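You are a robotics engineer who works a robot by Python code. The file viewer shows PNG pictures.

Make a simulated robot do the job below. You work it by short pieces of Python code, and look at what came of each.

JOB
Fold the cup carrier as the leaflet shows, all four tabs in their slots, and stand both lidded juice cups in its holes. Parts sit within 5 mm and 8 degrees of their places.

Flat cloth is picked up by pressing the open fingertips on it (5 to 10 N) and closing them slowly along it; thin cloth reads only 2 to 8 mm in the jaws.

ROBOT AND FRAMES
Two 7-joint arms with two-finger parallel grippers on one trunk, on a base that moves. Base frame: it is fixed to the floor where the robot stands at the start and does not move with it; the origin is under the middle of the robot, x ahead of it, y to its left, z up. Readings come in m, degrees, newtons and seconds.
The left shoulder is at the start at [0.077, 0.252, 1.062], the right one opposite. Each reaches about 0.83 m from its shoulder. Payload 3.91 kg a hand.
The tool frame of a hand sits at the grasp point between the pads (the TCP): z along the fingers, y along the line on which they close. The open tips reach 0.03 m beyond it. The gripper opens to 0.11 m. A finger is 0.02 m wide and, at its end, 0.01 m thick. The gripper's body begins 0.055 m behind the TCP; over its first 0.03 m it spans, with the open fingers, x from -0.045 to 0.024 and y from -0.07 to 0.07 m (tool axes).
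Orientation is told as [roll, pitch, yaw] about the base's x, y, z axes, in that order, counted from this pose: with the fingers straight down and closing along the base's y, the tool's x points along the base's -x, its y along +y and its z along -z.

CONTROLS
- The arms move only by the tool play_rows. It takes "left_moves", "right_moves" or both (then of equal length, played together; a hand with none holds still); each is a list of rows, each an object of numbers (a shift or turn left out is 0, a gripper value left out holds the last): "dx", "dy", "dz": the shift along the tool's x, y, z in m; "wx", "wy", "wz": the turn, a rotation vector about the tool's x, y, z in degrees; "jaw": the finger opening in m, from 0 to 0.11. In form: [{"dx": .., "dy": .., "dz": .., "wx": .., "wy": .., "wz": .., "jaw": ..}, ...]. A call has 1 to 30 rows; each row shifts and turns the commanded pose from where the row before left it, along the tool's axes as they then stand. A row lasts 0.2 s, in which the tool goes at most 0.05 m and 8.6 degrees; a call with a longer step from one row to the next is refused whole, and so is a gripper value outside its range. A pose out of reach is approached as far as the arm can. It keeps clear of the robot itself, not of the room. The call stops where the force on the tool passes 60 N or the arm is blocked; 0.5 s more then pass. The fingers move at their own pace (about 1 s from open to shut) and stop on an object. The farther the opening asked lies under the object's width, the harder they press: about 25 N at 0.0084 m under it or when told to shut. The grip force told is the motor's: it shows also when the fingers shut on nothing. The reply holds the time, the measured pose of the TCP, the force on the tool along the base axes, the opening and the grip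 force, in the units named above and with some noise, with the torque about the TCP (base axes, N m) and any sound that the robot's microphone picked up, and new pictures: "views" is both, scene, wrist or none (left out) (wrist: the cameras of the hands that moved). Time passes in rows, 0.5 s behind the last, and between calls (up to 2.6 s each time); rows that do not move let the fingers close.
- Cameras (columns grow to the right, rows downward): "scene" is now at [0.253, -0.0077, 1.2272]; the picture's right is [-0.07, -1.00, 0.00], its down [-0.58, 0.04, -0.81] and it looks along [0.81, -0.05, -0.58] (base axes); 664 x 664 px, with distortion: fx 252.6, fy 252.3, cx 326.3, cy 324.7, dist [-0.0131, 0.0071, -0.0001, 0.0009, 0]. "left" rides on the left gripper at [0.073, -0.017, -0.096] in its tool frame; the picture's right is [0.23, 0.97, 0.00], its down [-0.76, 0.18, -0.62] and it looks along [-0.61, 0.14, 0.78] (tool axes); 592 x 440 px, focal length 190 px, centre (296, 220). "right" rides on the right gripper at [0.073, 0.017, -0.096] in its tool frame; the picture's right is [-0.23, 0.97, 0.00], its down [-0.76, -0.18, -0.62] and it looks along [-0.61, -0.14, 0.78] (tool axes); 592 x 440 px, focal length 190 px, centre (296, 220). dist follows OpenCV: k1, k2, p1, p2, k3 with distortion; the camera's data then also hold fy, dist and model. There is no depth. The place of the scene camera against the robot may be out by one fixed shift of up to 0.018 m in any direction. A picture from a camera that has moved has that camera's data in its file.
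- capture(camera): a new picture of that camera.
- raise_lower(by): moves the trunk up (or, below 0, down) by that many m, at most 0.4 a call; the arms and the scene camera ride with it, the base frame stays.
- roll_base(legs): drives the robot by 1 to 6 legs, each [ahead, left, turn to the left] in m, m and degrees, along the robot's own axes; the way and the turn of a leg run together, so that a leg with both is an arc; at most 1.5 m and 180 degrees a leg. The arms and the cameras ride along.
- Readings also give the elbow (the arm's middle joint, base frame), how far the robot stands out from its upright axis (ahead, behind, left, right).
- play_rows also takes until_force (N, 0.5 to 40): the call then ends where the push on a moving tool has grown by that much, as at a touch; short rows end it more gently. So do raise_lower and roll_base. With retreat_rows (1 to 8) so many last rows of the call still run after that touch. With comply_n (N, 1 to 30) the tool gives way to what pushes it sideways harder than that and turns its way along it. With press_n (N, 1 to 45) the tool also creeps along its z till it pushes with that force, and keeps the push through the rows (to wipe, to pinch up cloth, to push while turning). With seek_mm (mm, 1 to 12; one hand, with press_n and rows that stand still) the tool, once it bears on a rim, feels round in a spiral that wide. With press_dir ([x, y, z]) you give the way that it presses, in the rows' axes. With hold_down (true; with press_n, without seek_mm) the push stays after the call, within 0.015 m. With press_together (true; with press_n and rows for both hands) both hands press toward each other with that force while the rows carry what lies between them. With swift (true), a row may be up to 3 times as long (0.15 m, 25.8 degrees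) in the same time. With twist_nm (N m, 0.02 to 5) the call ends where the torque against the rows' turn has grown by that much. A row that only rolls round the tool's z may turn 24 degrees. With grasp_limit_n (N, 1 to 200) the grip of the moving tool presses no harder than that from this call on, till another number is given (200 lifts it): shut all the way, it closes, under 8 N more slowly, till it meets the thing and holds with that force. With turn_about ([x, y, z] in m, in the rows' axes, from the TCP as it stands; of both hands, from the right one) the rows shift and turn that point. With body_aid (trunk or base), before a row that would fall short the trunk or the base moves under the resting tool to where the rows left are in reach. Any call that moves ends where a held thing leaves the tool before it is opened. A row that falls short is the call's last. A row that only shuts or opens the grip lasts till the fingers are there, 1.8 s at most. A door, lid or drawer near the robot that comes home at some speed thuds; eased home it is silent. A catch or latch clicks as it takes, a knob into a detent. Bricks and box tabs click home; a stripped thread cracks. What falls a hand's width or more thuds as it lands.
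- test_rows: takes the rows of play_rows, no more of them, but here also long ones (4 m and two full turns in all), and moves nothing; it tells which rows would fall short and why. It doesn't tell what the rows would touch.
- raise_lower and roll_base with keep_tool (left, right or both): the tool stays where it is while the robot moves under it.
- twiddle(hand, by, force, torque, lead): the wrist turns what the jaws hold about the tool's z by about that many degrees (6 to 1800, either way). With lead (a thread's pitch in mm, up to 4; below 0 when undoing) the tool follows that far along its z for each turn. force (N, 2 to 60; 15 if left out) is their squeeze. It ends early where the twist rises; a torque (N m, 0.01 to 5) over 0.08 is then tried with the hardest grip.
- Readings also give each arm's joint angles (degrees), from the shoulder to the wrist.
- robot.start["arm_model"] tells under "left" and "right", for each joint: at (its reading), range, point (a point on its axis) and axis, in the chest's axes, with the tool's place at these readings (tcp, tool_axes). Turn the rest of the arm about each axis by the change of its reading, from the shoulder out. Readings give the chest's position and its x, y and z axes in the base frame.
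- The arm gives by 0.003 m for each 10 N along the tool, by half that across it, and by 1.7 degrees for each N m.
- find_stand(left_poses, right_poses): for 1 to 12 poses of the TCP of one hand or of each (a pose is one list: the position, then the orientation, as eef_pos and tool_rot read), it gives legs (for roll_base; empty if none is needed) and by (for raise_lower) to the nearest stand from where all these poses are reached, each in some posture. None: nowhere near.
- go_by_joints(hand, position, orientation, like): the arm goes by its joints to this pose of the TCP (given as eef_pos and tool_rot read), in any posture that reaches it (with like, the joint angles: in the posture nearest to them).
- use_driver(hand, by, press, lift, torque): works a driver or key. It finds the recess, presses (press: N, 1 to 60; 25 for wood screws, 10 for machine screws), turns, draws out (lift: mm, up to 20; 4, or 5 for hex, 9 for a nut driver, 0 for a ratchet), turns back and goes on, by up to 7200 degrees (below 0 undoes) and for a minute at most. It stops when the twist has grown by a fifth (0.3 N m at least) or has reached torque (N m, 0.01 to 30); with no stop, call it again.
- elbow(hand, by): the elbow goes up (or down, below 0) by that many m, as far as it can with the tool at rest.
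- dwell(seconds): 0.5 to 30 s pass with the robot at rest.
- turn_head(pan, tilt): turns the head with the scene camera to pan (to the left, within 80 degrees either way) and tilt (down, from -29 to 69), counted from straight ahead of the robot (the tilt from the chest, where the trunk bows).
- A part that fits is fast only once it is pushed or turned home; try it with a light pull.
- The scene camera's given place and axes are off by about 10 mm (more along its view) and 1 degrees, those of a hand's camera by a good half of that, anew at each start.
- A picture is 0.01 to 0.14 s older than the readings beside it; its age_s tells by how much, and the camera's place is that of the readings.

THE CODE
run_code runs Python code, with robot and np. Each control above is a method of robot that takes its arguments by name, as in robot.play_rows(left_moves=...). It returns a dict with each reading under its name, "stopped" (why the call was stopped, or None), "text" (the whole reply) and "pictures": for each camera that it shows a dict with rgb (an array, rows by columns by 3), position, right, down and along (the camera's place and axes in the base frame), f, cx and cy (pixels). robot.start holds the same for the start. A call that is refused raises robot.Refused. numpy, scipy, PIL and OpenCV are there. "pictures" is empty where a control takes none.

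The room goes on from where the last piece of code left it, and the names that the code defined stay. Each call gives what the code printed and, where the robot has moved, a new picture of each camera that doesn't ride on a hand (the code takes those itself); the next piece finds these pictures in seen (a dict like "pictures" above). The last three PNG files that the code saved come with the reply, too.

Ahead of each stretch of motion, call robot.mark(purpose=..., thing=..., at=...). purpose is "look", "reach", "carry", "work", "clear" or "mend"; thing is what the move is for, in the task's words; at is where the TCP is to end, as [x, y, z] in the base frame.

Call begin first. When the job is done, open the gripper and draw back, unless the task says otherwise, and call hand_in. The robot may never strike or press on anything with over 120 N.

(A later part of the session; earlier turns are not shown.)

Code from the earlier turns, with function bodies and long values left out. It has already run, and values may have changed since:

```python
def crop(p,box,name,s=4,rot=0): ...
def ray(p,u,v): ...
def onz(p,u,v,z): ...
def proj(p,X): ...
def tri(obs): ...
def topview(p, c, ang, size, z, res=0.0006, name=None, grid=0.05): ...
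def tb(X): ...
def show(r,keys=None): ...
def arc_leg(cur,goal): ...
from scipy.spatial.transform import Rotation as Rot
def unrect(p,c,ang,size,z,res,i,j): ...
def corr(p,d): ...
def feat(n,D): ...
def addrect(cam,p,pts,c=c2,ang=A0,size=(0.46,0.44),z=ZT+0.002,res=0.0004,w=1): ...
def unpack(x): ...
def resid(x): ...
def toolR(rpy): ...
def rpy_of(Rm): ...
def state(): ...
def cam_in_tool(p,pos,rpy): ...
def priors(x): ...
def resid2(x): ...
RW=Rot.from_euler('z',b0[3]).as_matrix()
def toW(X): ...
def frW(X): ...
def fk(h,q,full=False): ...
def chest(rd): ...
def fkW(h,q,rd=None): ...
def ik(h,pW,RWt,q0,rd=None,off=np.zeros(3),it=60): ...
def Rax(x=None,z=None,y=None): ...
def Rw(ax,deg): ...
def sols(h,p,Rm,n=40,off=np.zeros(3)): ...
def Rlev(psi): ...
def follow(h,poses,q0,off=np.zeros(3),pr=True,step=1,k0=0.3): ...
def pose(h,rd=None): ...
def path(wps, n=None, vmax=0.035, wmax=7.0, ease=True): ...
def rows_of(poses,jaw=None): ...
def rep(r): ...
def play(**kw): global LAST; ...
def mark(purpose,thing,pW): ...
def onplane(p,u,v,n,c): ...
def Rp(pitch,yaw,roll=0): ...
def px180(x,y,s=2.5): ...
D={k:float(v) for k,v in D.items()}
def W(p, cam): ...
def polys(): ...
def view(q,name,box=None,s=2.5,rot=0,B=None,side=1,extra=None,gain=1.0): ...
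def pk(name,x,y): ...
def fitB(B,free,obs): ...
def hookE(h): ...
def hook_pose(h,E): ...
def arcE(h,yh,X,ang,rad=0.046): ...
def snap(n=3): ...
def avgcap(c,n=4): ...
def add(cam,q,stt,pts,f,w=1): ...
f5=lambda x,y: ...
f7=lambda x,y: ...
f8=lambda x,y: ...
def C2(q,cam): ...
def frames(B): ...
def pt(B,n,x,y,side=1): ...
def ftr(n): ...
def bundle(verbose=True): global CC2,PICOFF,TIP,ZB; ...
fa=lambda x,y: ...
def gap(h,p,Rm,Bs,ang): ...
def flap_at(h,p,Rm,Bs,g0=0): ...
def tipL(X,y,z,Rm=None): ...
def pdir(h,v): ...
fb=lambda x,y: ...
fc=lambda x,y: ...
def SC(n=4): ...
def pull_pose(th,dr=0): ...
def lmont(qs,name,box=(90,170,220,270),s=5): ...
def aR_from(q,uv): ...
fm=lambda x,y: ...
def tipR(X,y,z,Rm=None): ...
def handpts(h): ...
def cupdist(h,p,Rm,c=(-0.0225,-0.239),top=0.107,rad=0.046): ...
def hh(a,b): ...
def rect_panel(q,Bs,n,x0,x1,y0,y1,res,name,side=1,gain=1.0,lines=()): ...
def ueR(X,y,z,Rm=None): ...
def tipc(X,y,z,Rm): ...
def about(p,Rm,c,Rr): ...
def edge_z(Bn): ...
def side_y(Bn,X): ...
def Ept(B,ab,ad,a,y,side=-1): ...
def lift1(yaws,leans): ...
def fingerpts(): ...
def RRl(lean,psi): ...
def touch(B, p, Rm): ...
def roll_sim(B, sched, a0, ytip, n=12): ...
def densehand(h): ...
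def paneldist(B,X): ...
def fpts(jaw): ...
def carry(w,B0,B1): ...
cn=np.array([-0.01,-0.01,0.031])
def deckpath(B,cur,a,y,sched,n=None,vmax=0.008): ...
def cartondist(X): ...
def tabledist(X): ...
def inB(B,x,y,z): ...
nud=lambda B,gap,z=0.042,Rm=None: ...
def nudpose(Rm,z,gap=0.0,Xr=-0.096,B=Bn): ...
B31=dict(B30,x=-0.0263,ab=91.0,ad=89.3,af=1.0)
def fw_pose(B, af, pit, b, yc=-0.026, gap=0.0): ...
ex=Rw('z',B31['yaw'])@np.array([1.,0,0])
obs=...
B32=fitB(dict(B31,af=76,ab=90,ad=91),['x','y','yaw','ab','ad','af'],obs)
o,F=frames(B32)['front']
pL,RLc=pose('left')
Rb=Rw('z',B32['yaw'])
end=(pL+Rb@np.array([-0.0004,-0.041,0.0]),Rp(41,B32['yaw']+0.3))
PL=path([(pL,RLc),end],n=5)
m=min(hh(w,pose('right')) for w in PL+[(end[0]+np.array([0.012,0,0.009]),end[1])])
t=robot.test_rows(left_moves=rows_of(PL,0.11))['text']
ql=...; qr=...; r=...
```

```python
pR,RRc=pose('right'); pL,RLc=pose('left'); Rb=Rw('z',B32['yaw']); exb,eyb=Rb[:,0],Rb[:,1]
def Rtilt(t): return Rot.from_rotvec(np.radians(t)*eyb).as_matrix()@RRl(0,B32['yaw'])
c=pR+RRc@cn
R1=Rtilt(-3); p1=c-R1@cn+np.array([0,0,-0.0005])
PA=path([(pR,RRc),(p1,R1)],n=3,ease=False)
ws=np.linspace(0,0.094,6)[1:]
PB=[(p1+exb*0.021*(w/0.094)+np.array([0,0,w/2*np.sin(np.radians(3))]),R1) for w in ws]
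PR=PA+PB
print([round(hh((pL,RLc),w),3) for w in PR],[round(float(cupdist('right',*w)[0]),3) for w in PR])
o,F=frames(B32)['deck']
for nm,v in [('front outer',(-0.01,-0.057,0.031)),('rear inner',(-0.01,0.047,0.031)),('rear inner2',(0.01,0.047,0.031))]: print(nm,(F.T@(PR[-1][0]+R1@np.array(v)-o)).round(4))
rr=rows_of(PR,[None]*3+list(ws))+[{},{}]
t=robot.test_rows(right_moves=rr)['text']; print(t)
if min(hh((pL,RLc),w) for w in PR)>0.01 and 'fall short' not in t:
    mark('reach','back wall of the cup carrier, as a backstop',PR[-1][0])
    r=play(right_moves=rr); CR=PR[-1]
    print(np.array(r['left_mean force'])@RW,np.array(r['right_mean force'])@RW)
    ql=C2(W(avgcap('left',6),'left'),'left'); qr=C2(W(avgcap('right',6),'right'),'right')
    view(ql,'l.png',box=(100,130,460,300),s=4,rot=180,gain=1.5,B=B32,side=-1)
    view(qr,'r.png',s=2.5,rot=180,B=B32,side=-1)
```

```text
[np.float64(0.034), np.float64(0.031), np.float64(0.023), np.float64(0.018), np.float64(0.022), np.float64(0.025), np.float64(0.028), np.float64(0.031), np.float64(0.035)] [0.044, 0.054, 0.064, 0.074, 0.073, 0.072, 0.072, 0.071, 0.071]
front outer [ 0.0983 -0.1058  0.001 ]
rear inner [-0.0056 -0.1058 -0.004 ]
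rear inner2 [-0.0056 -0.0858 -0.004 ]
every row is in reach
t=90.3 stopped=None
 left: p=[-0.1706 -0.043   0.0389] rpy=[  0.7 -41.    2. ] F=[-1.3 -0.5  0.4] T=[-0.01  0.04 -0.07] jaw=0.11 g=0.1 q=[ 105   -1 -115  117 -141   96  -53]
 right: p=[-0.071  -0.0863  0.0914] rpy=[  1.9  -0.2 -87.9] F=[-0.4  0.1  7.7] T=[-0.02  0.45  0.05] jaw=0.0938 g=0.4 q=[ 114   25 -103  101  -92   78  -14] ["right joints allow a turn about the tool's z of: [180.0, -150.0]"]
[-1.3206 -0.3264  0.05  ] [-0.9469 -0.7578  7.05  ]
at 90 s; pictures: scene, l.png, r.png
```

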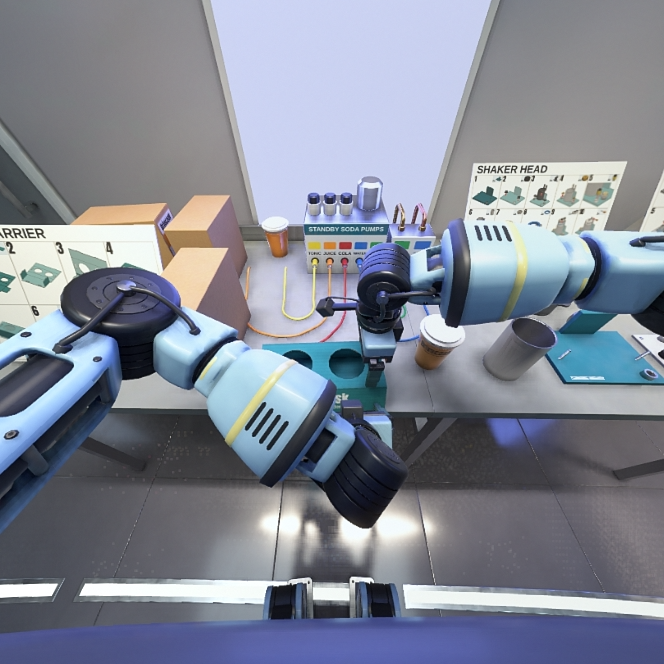

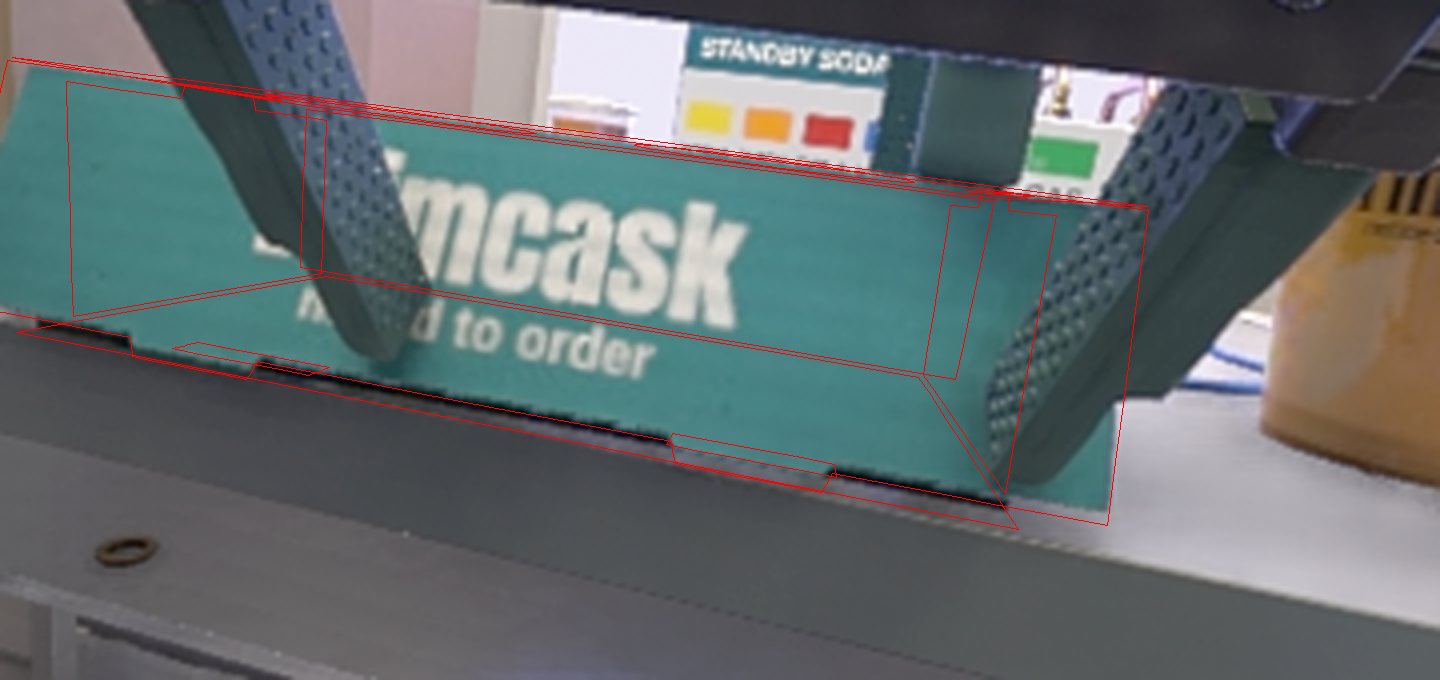

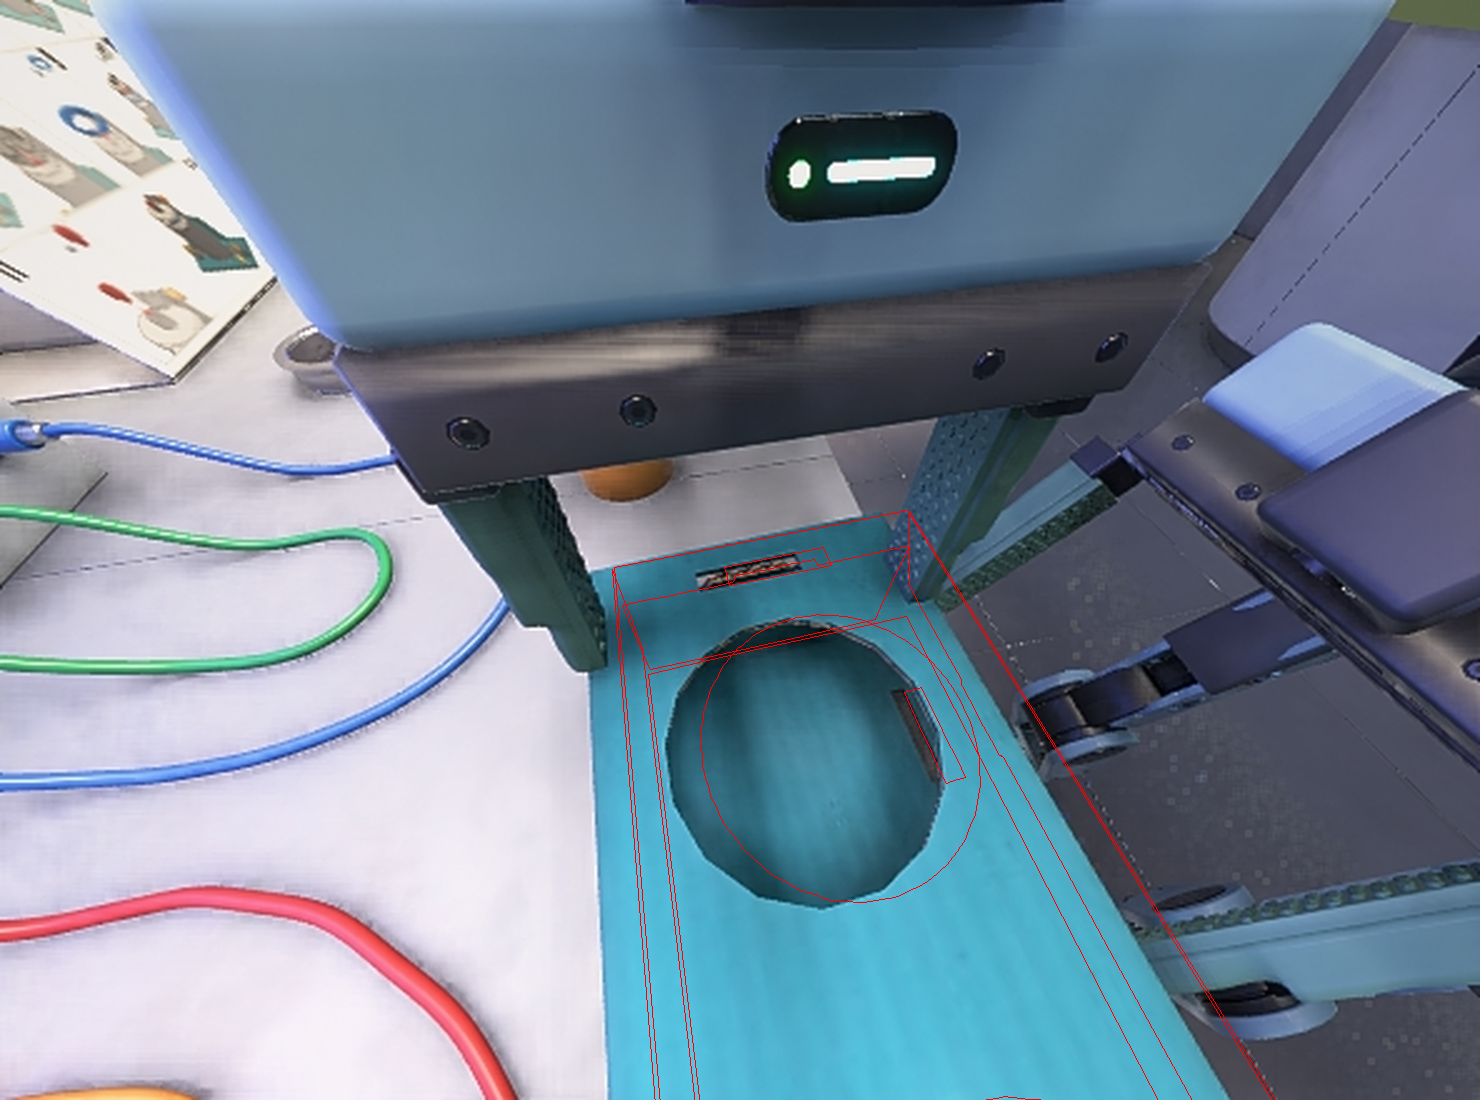

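```python
obs=[(qr,ftr('dfR-'),px180(886,515)),(qr,ftr('dslotR-'),px180(748,572)),(qr,ftr('slotR'),px180(920,735)),
     (ql,ftr('dfL-'),pk('l.png',31,68)),(ql,ftr('farR-'),pk('l.png',1105,513)),(ql,ftr('FR-'),pk('l.png',1006,510)),(ql,ftr('FL-'),pk('l.png',36,328))]
B33=fitB(dict(B32,af=63,ab=90.3,ad=90.3),['x','y','yaw','af'],obs)
pR,RRc=pose('right'); pL,RLc=pose('left'); o,F=frames(B33)['deck']
for nm,v in [('front outer',(0,-0.057,0.031)),('front inner',(0,-0.047,0.031)),('rear inner',(0,0.047,0.031)),('rear outer',(0,0.057,0.031))]: print(nm,(F.T@(pR+RRc@np.array(v)-o)).round(4))
o,F=frames(B33)['front']
for s_ in (1,-1): print('tip on wall',(F.T@(pL+RLc@np.array([-0.01,s_*0.06,0.031])-o)).round(4))
view(qr,'r.png',box=(190,110,400,260),s=6,rot=180,B=B33,side=-1,gain=1.3)
```

```text
res [ 0.8 -0.4 -2.2 -0.9  1.4 -0.1 -0.2  1.1 -0.   0.4 -0.5 -0.3 -0.2 -0.3]
{'x': -0.0199, 'y': 0.0115, 'yaw': 2.9899, 'aL': 88.7, 'aR': 92.4838, 'ab': 90.3, 'ad': 90.3, 'af': 67.7208, 'z': -0.003, 'pitch': 0, 'roll': 0}
front outer [ 0.1118 -0.0943 -0.0008]
front inner [ 0.1018 -0.0945 -0.0011]
rear inner [ 0.0078 -0.0959 -0.0032]
rear outer [-0.0022 -0.0961 -0.0034]
tip on wall [ 0.0381  0.0133 -0.0009]
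tip on wall [ 0.0396 -0.1066 -0.0015]
at 90 s; pictures: r.png
```

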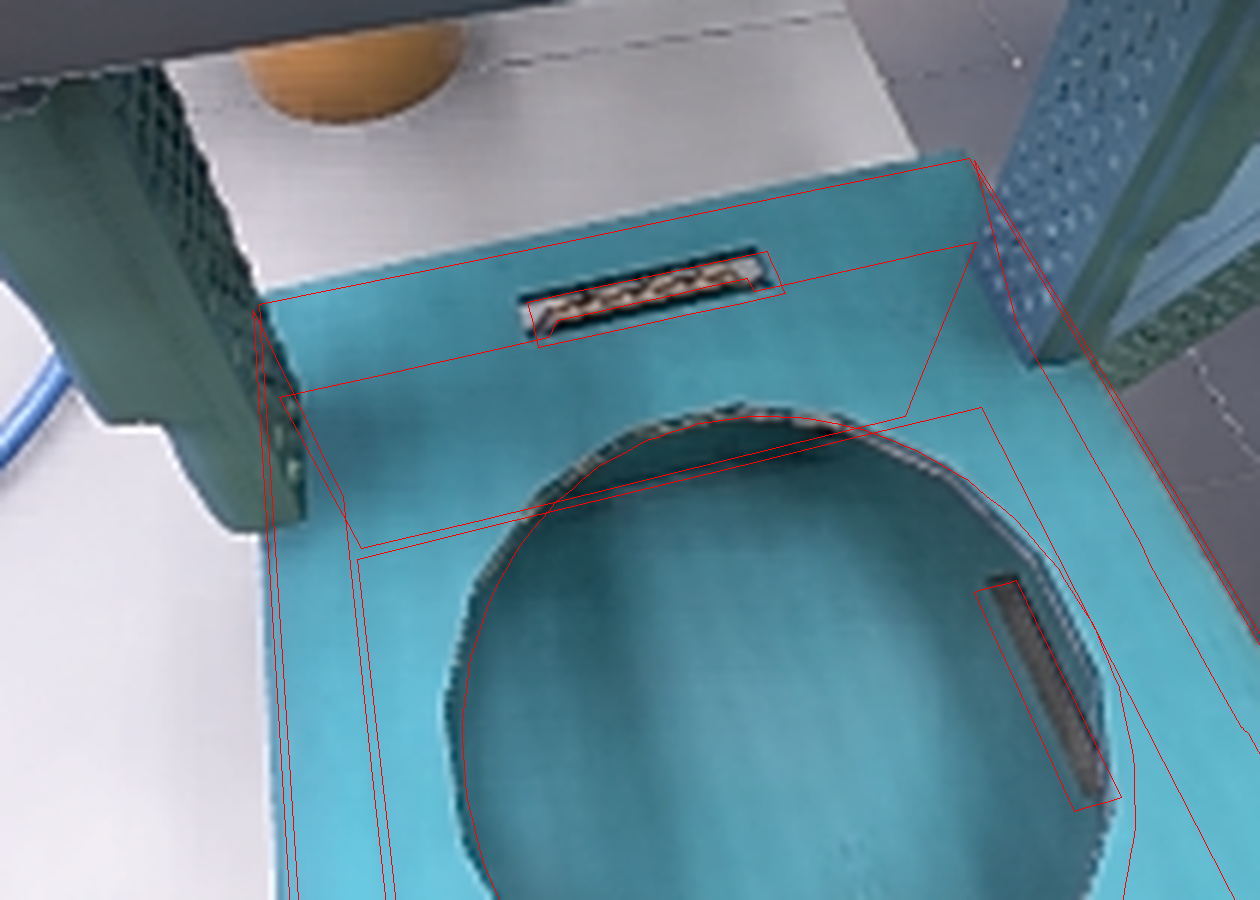

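```python
Rb=Rw('z',B33['yaw']); exb,eyb=Rb[:,0],Rb[:,1]
pR,RRc=pose('right'); crear=pR+RRc@np.array([0,0.052,0.031])
end=about(pR,RRc,crear,Rot.from_rotvec(np.radians(6.0)*RRc[:,0]).as_matrix()); end=(end[0]+np.array([0,0,-0.003]),end[1])
print(rpy_of(end[1]),(end[0]-pR).round(4),(end[0]+end[1]@[0,-0.05,0.031]-pR-RRc@[0,-0.05,0.031]).round(4))
PR=path([(pR,RRc),end],n=3,ease=False)
mark('work','back wall of the cup carrier, held down',end[0])
r=play(right_moves=rows_of(PR)+[{},{}],press_n=14,press_dir=pdir('right',[0,0,-1]),hold_down=True)
print(np.array(r['left_mean force'])@RW,np.array(r['right_mean force'])@RW)
ql=C2(W(avgcap('left',6),'left'),'left'); qr=C2(W(avgcap('right',6),'right'),'right')
pR,RRc=pose('right')
for nm,v in [('front inner',(0,-0.047,0.031)),('rear inner',(0,0.047,0.031))]: print(nm,(pR+RRc@np.array(v)).round(4))
view(ql,'l.png',box=(100,130,460,300),s=4,rot=180,gain=1.5,B=B33,side=-1)
view(qr,'r.png',box=(190,110,400,260),s=6,rot=180,gain=1.3)
```

```text
[ -4.1     -0.2    -87.8813] [0.0033 0.0001 0.0024] [0.0002 0.     0.0077]
t=91.6 stopped=None
 left: p=[-0.1708 -0.0428  0.0387] rpy=[  0.6 -41.2   2. ] F=[ 0.1 -0.5  1.5] T=[-0.06 -0.03 -0.01] jaw=0.1099 g=0.0 q=[ 105   -1 -115  117 -141   96  -53]
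 right: p=[-0.0648 -0.0873  0.0923] rpy=[ -1.8  -0.1 -88. ] F=[-0.8 -2.3 16.4] T=[-0.04 -0.8  -0.04] jaw=0.0936 g=0.0 q=[ 113   24 -102   97  -88   79  -18] ["right joints allow a turn about the tool's z of: [190.0, -150.0]"]
[-0.675   0.1591  1.56  ] [ 0.139  -2.1131 15.65  ]
front inner [-0.1127 -0.089   0.0627]
rear inner [-0.0188 -0.0857  0.0598]
at 92 s; pictures: scene, l.png, r.png
```

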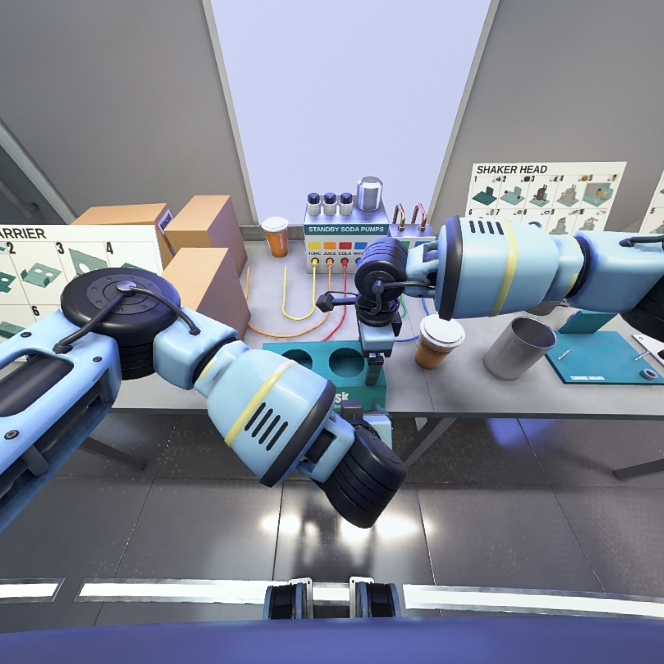

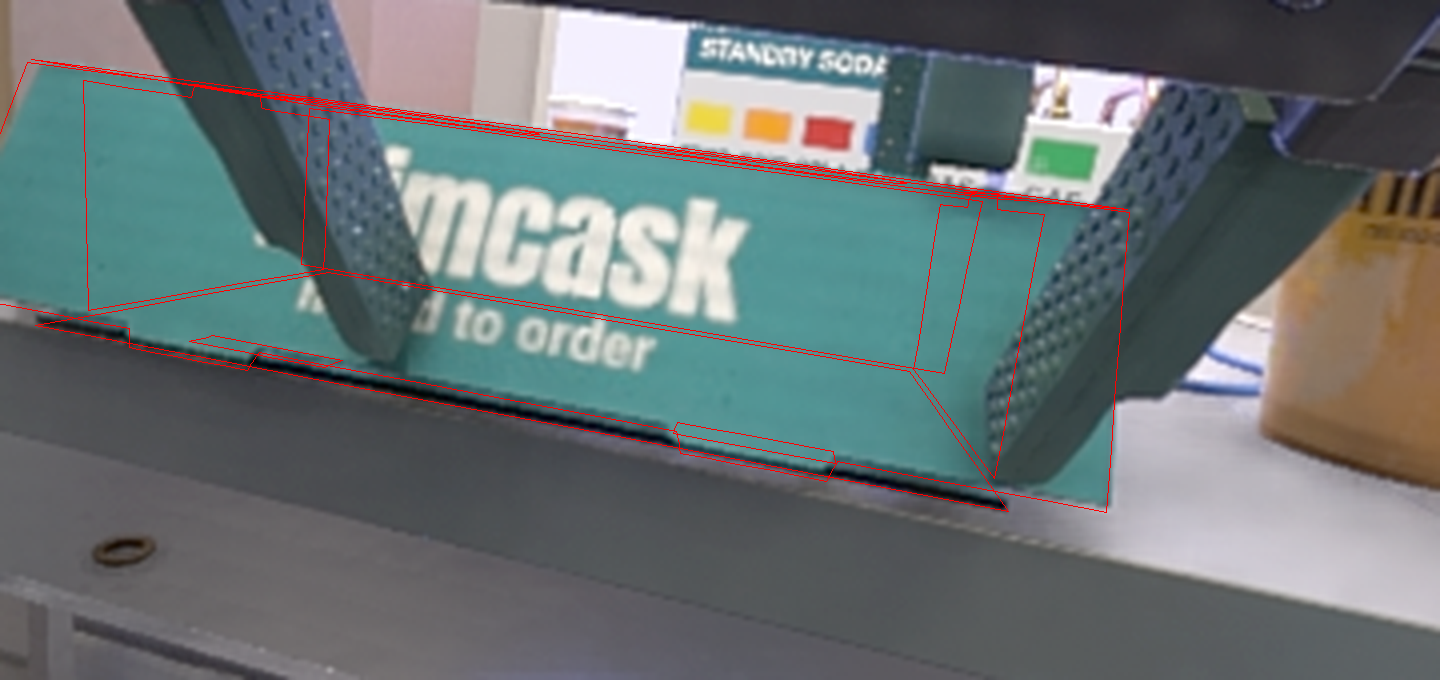

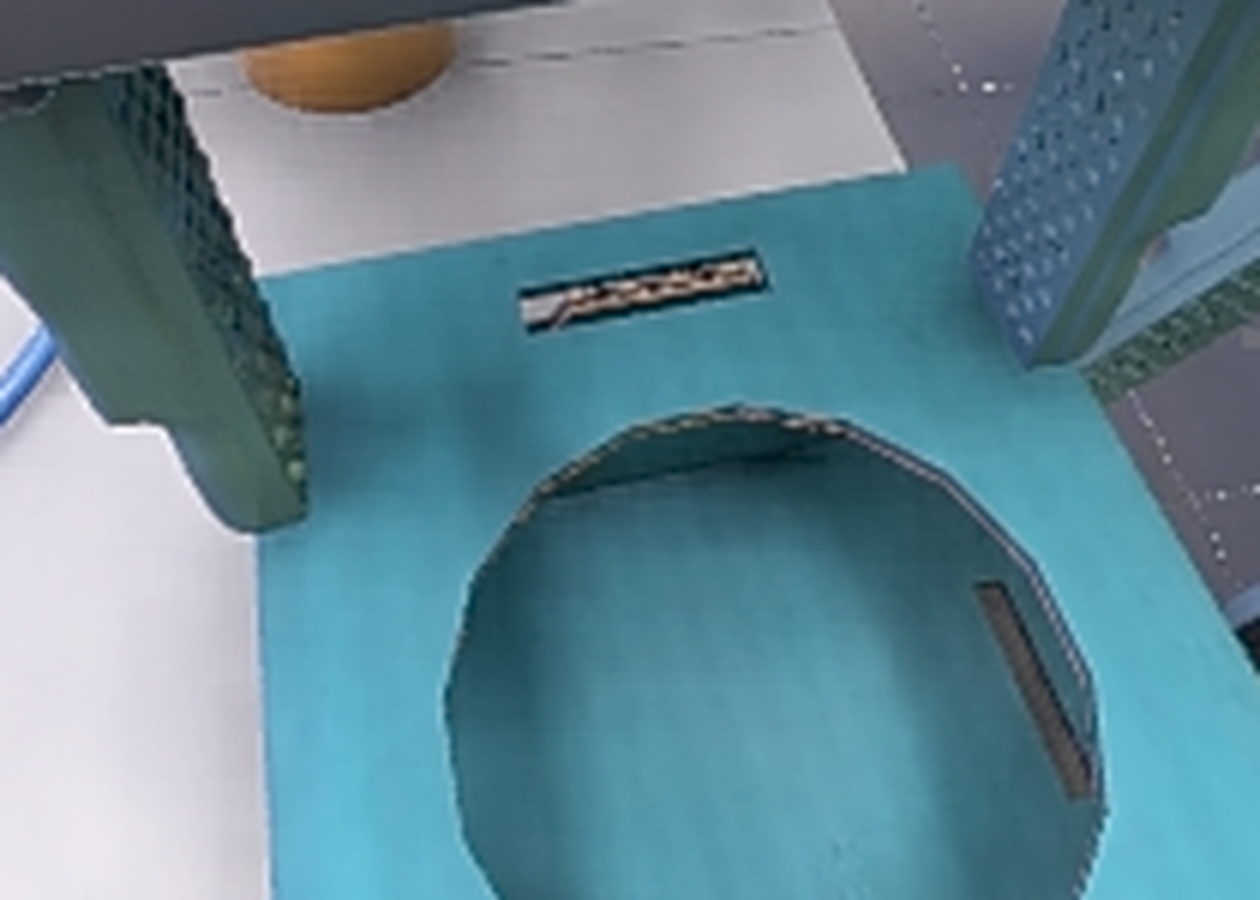

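```python
pR,RRc=pose('right')
PR=path([(pR,RRc),(pR-0.0025*exb,RRc)],n=2,ease=False)
mark('work','back wall of the cup carrier, held down',PR[-1][0])
r=play(right_moves=rows_of(PR),press_n=15,press_dir=pdir('right',[0,0,-1]),hold_down=True)
pL,RLc=pose('left')
end=(pL+0.003*exb+np.array([0,0,0.007]),Rw('z',0.7)@RLc)
PL=path([(pL,RLc),end],n=3,ease=False)
mark('work','front wall of the cup carrier',end[0])
r=play(left_moves=rows_of(PL)+[{},{}])
print(np.array(r['left_mean force'])@RW,np.array(r['right_mean force'])@RW)
ql=C2(W(avgcap('left',6),'left'),'left'); qr=C2(W(avgcap('right',6),'right'),'right')
view(ql,'l.png',box=(100,130,460,300),s=4,rot=180,gain=1.5)
view(ql,'l2.png',box=(170,140,320,210),s=9,rot=180,gain=1.8)
view(qr,'r.png',box=(190,110,400,260),s=6,rot=180,gain=1.3)
```

```text
t=92.3 stopped=None
 left: p=[-0.1706 -0.0428  0.0385] rpy=[  0.7 -41.    2.1] F=[-1.6  0.9 -0.3] T=[-0.02  0.01 -0.02] jaw=0.1099 g=0.0 q=[ 105   -1 -115  117 -141   96  -53]
 right: p=[-0.0651 -0.0873  0.0922] rpy=[ -1.6  -0.1 -88. ] F=[ 3.5 -1.3 13.1] T=[-0.02 -0.77  0.02] jaw=0.0945 g=1.2 q=[ 113   24 -102   97  -89   79  -18] ["right joints allow a turn about the tool's z of: [190.0, -150.0]"]
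t=93.4 stopped=None
 left: p=[-0.1687 -0.0407  0.0462] rpy=[  0.8 -40.8   2.5] F=[-1.7 -0.7  0. ] T=[-0.02  0.01 -0.16] jaw=0.1101 g=0.5 q=[ 106   -1 -114  117 -140   96  -53]
 right: p=[-0.0662 -0.0877  0.0923] rpy=[ -1.5   0.  -88. ] F=[ 3.7  0.2 14.3] T=[-0.02 -0.82 -0.05] jaw=0.0944 g=1.6 q=[ 113   24 -102   98  -89   79  -17] ["left joints allow a turn about the tool's z of: [90.0, -250.0]"]
[-2.1401 -0.4986  0.09  ] [ 3.3638  0.1648 14.77  ]
at 93 s; pictures: scene, l.png, l2.png, r.png
```

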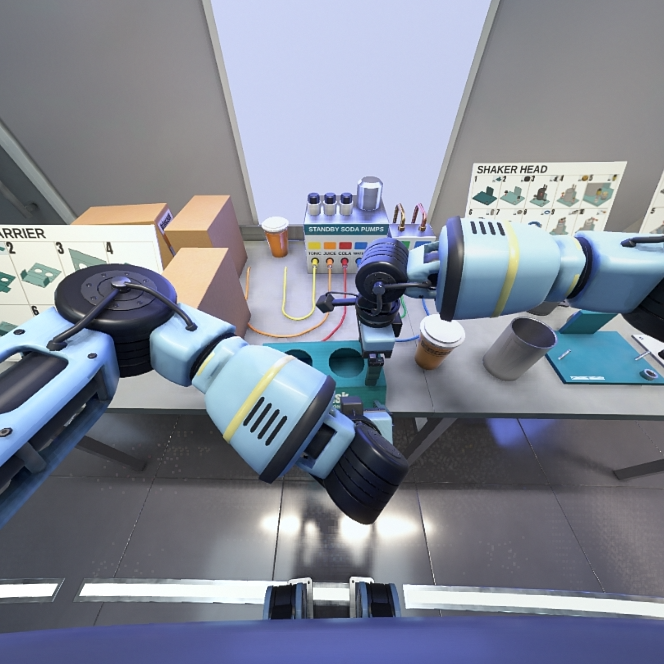

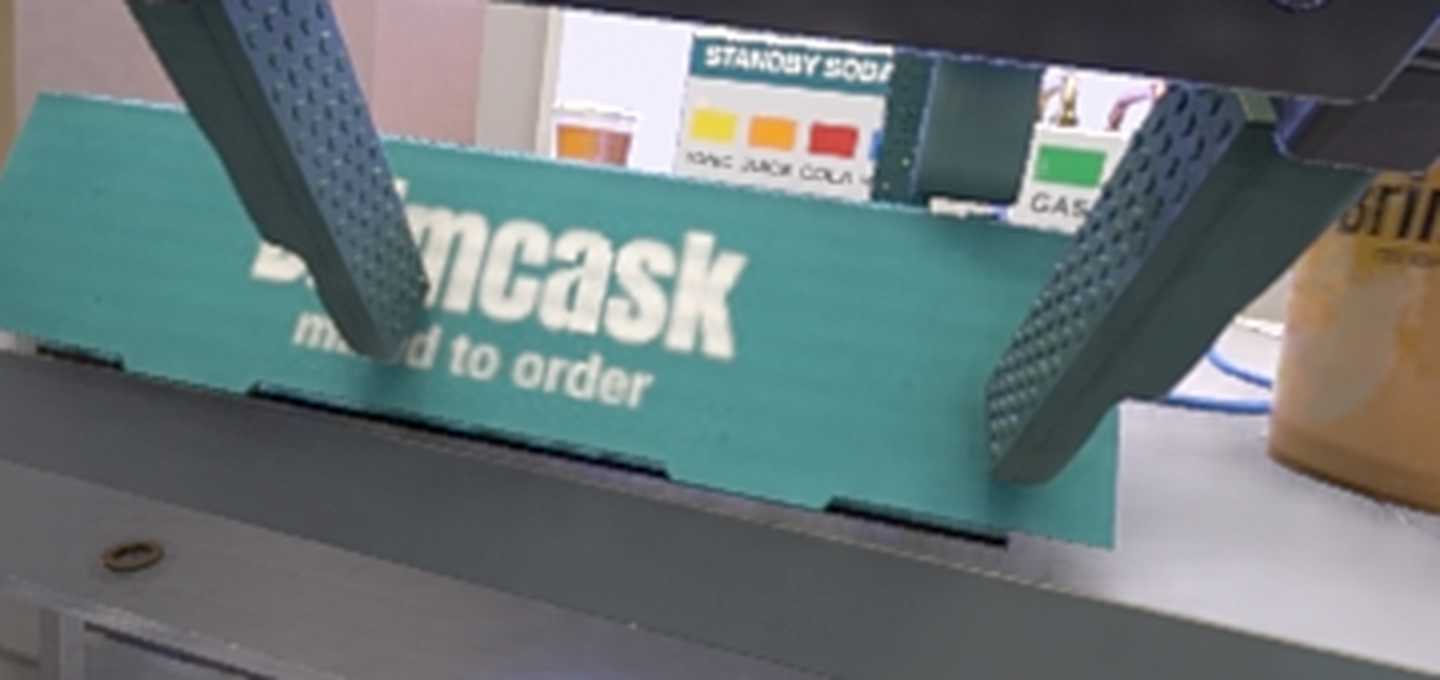

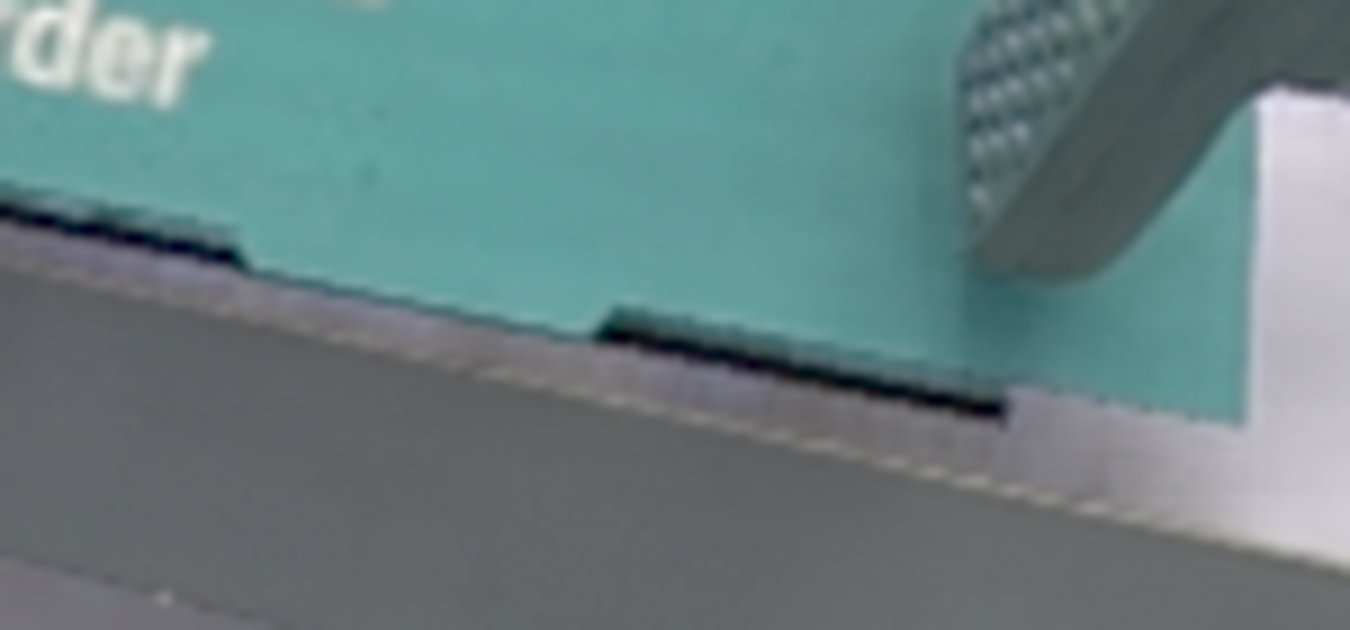

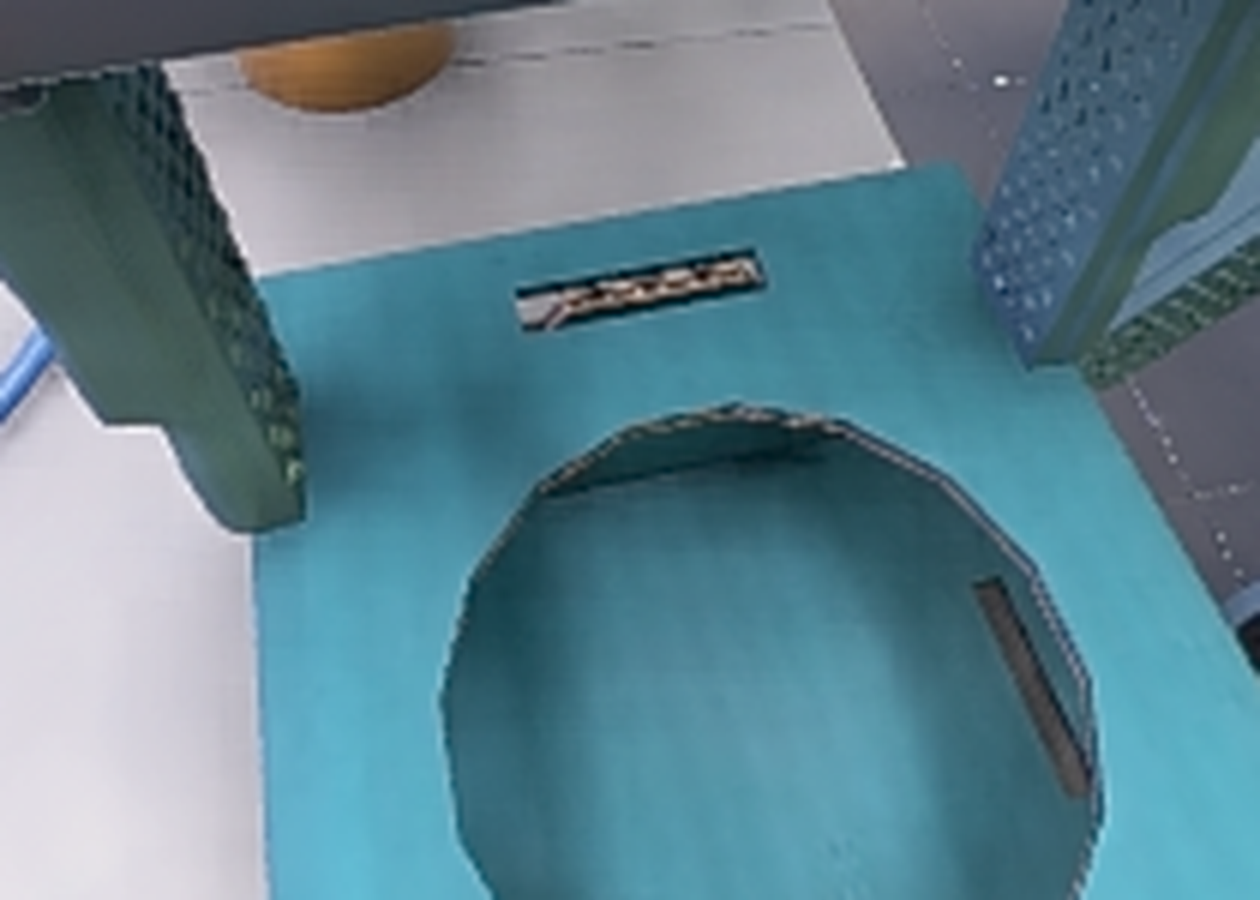

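```python
obs=[(qr,ftr('dfR-'),pk('r.png',950,161)),(ql,ftr('dfL-'),pk('l.png',39,93)),(ql,ftr('farR-'),pk('l.png',1113,547)),(ql,ftr('FR-'),pk('l.png',1007,548)),(ql,ftr('FL-'),pk('l.png',38,354))]
B34=fitB(B33,['x','y','ab','ad','af'],obs)
mark('work','back wall of the cup carrier, held down',pose('right')[0])
r=play(right_moves=[{}]*4,press_n=7,press_dir=pdir('right',[0,0,-1]),hold_down=True)
print(np.array(r['left_mean force'])@RW,np.array(r['right_mean force'])@RW)
ql=C2(W(avgcap('left',6),'left'),'left'); qr=C2(W(avgcap('right',6),'right'),'right')
view(ql,'l.png',box=(100,130,460,300),s=4,rot=180,gain=1.5,B=B34,side=-1)
view(ql,'l2.png',box=(170,140,320,210),s=9,rot=180,gain=1.8)
view(qr,'r.png',box=(190,110,400,260),s=6,rot=180,gain=1.3)
```

```text
res [-1.3 -1.3 -0.9  0.3  0.   0.2 -0.5  0.2 -0.2 -0.6]
{'x': -0.0185, 'y': 0.0115, 'yaw': 2.9899, 'aL': 88.7, 'aR': 92.4838, 'ab': 88.2113, 'ad': 92.2756, 'af': 63.6636, 'z': -0.003, 'pitch': 0, 'roll': 0}
t=94.4 stopped=None
 left: p=[-0.1684 -0.0406  0.0463] rpy=[  0.8 -40.8   2.2] F=[-2.9 -1.1 -0.2] T=[ 0.04  0.08 -0.2 ] jaw=0.1101 g=0.2 q=[ 106   -1 -114  117 -140   96  -53]
 right: p=[-0.0655 -0.0876  0.0915] rpy=[ -2.1   0.1 -87.9] F=[3.8 1.2 8.3] T=[ 0.05 -0.47  0.04] jaw=0.0944 g=1.9 q=[ 113   24 -102   97  -88   79  -18] ["right joints allow a turn about the tool's z of: [190.0, -150.0]"]
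[-2.6656 -0.5704 -0.31  ] [3.9048 1.0365 8.91  ]
at 94 s; pictures: scene, l.png, l2.png, r.png
```

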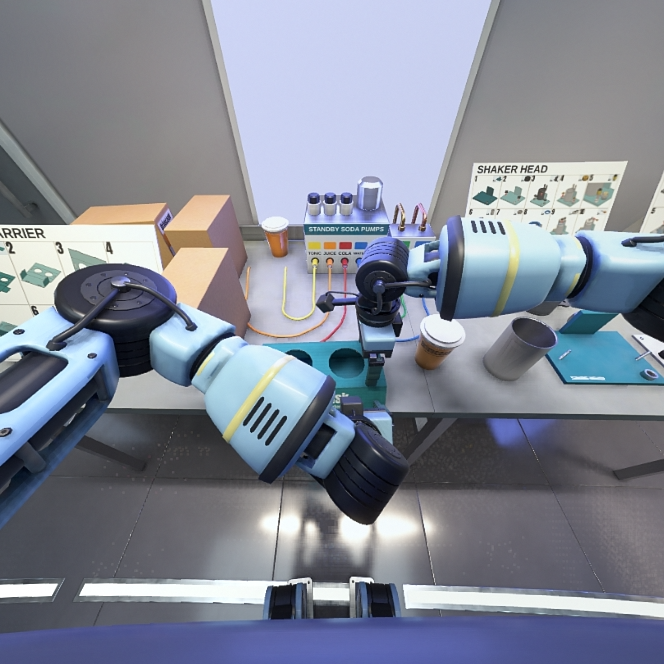

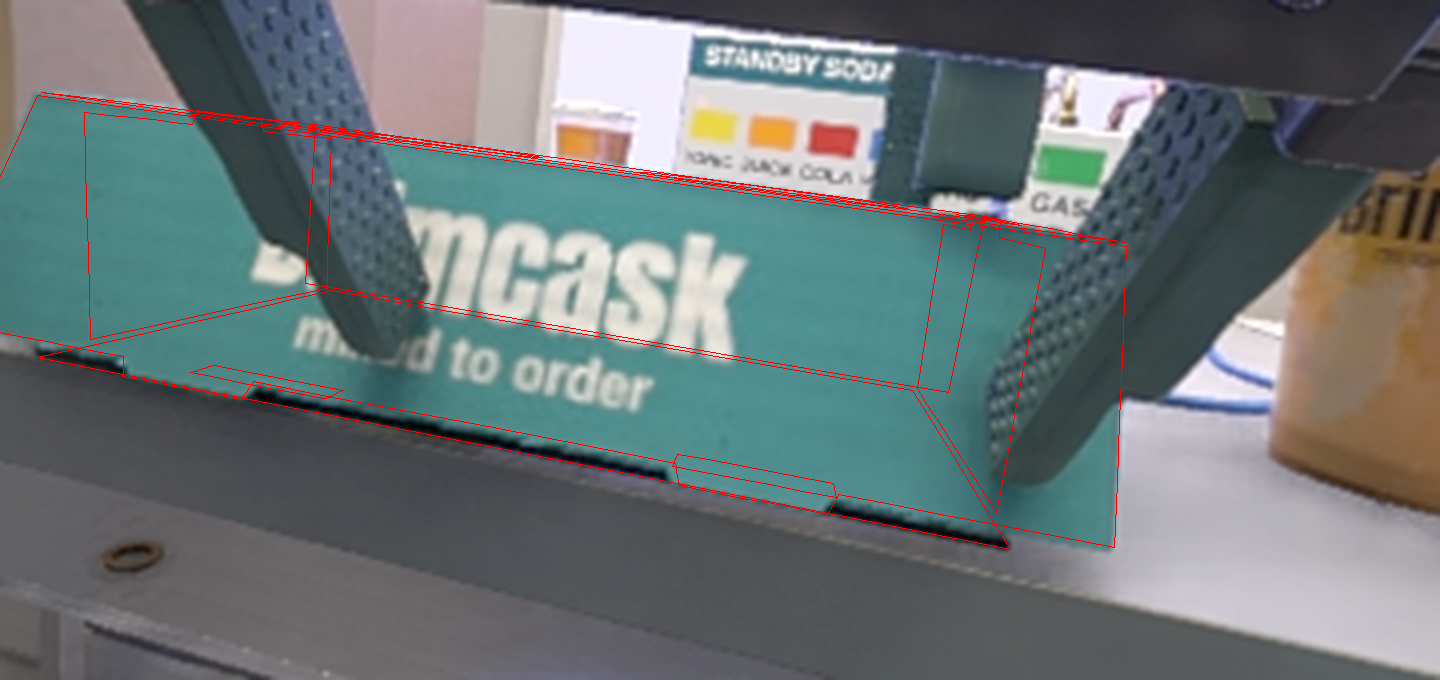

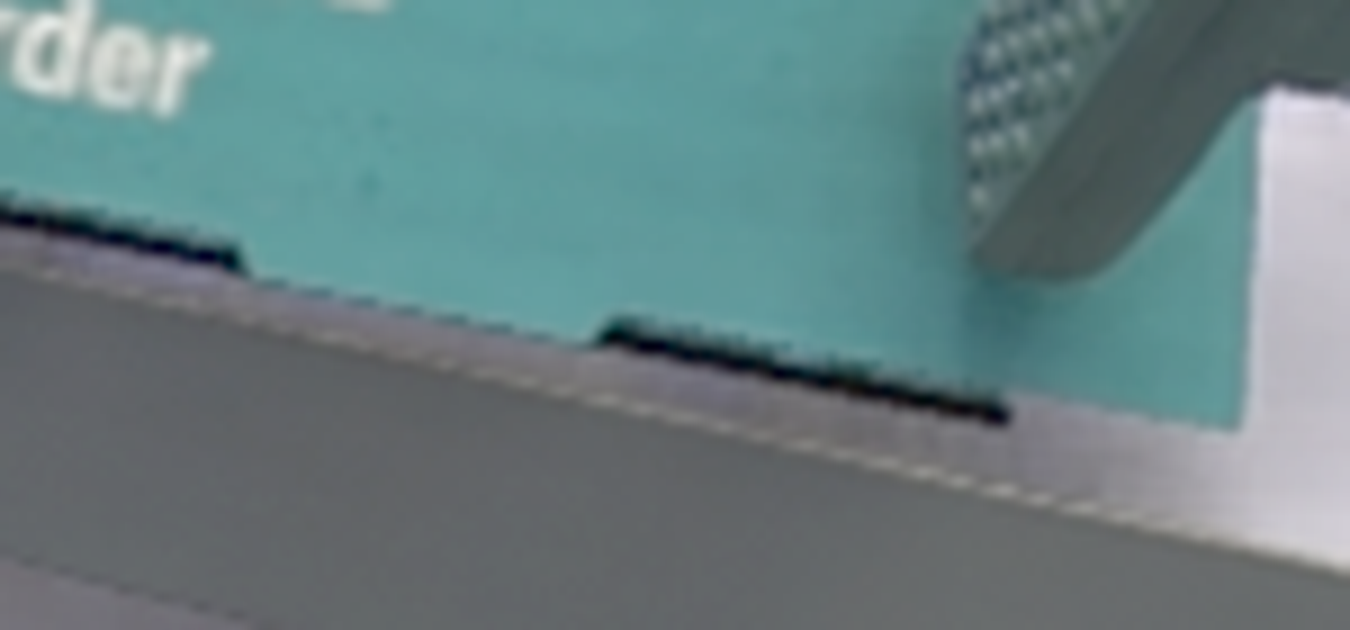

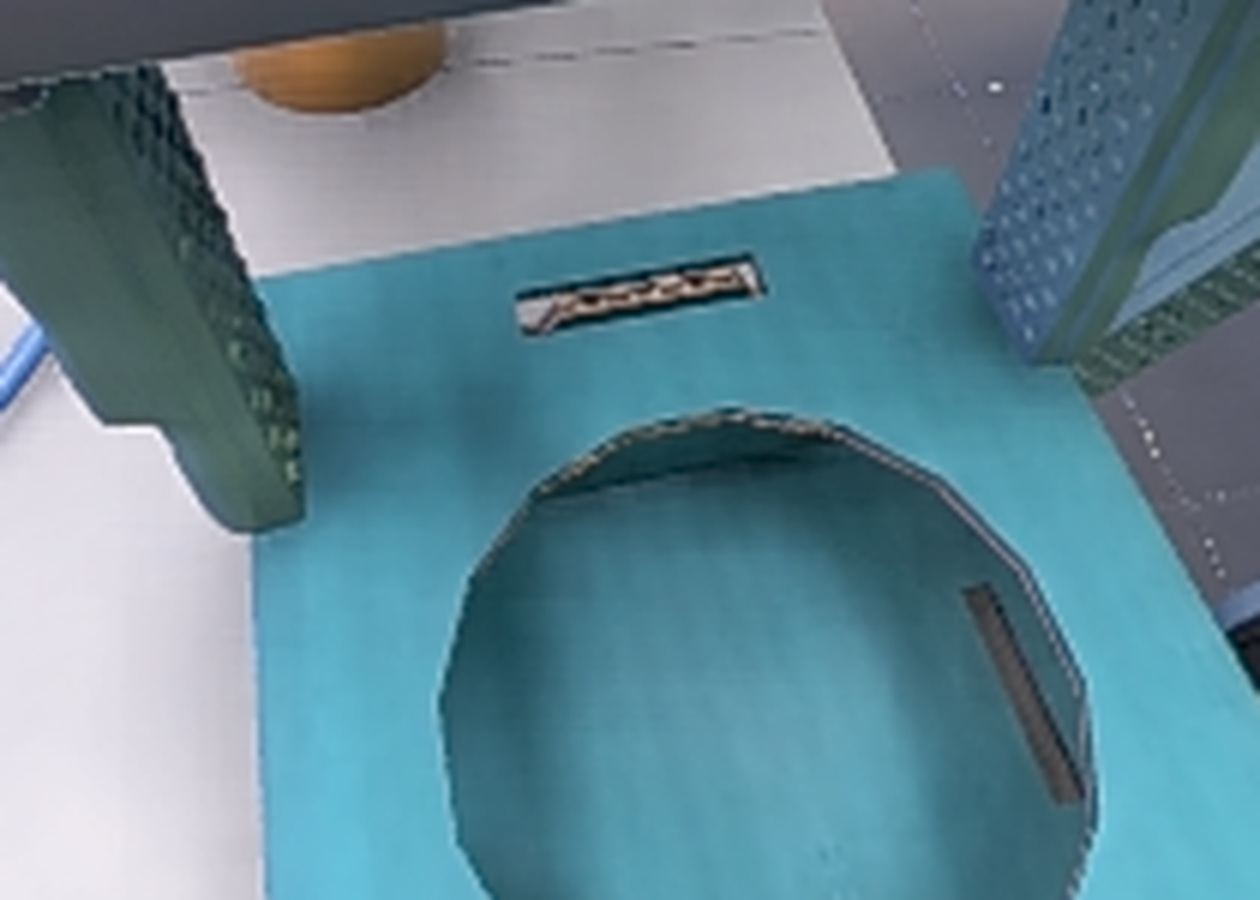

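```python
pR,RRc=pose('right'); crear=pR+RRc@np.array([0,0.048,0.031])
end=about(pR,RRc,crear,Rot.from_rotvec(np.radians(1.0)*RRc[:,0]).as_matrix())
mark('work','back wall of the cup carrier, held down',end[0])
r=play(right_moves=rows_of(path([(pR,RRc),end],n=2,ease=False))+[{}],press_n=16,press_dir=pdir('right',[0,0,-1]),hold_down=True)
pL,RLc=pose('left')
PL=[(pL,RLc)]*4+[(pL+np.array([0,0,z]),RLc) for z in (0.0015,0.003,0.0045,0.006,0.0075,0.008,0.008)]
mark('work','front wall of the cup carrier, tabs over the lip',pL+0.016*exb+np.array([0,0,0.008]))
r=play(left_moves=rows_of(PL),press_n=12,press_dir=pdir('left',exb))
print(np.array(r['left_mean force'])@RW,np.array(r['right_mean force'])@RW)
ql=C2(W(avgcap('left',6),'left'),'left'); qr=C2(W(avgcap('right',6),'right'),'right')
view(ql,'l.png',box=(100,130,480,300),s=3.8,rot=180,gain=1.5)
view(ql,'l2.png',box=(170,140,320,210),s=9,rot=180,gain=1.8)
view(qr,'r.png',box=(190,110,400,260),s=6,rot=180,gain=1.3)
```

```text
t=95.3 stopped=None
 left: p=[-0.1692 -0.0414  0.0464] rpy=[  0.6 -40.8   2.5] F=[-1.4  0.5  0.8] T=[-0.03 -0.02 -0.08] jaw=0.1097 g=0.0 q=[ 106   -1 -114  117 -140   96  -53]
 right: p=[-0.0649 -0.0876  0.0916] rpy=[ -2.5  -0.1 -88.1] F=[ 1.9 -1.1 17.9] T=[-0.01 -0.88  0.  ] jaw=0.0937 g=0.1 q=[ 113   24 -102   97  -88   80  -18] ["right joints allow a turn about the tool's z of: [190.0, -150.0]"]
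t=97.7 stopped=None
 left: p=[-0.1561 -0.0413  0.0539] rpy=[  1.1 -40.3   1.6] F=[-6.6 -0.5 -2.8] T=[ 0.13  0.22 -0.33] jaw=0.1097 g=0.1 q=[ 107    0 -113  117 -139   94  -55]
 right: p=[-0.0643 -0.0874  0.0925] rpy=[ -2.2  -0.2 -88. ] F=[ 6.2 -0.3 16.3] T=[ 0.02 -0.82  0.02] jaw=0.0949 g=2.6 q=[ 113   24 -102   97  -88   79  -18] ["left joints allow a turn about the tool's z of: [100.0, -250.0]"]
Traceback (most recent call last):
  File "code98", line 9, in <module>
    print(np.array(r['left_mean force'])@RW,np.array(r['right_mean force'])@RW)
                   ~^^^^^^^^^^^^^^^^^^^
KeyError: 'left_mean force'
at 98 s; pictures: scene
```

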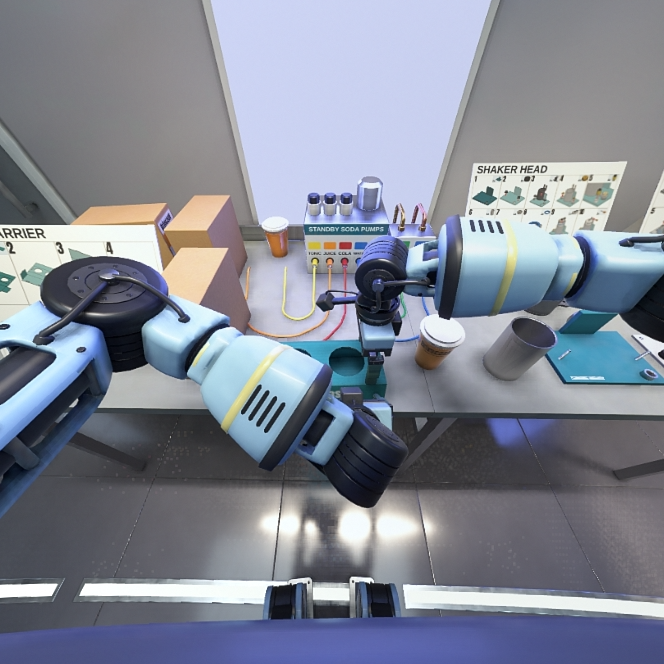

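```python
ql=C2(W(avgcap('left',6),'left'),'left'); qr=C2(W(avgcap('right',6),'right'),'right')
view(ql,'l.png',box=(100,130,480,300),s=3.8,rot=180,gain=1.5)
view(ql,'l2.png',box=(170,130,320,200),s=9,rot=180,gain=1.8)
view(qr,'r.png',box=(190,110,400,260),s=6,rot=180,gain=1.3)
```

```text
at 98 s; pictures: l.png, l2.png, r.png
```

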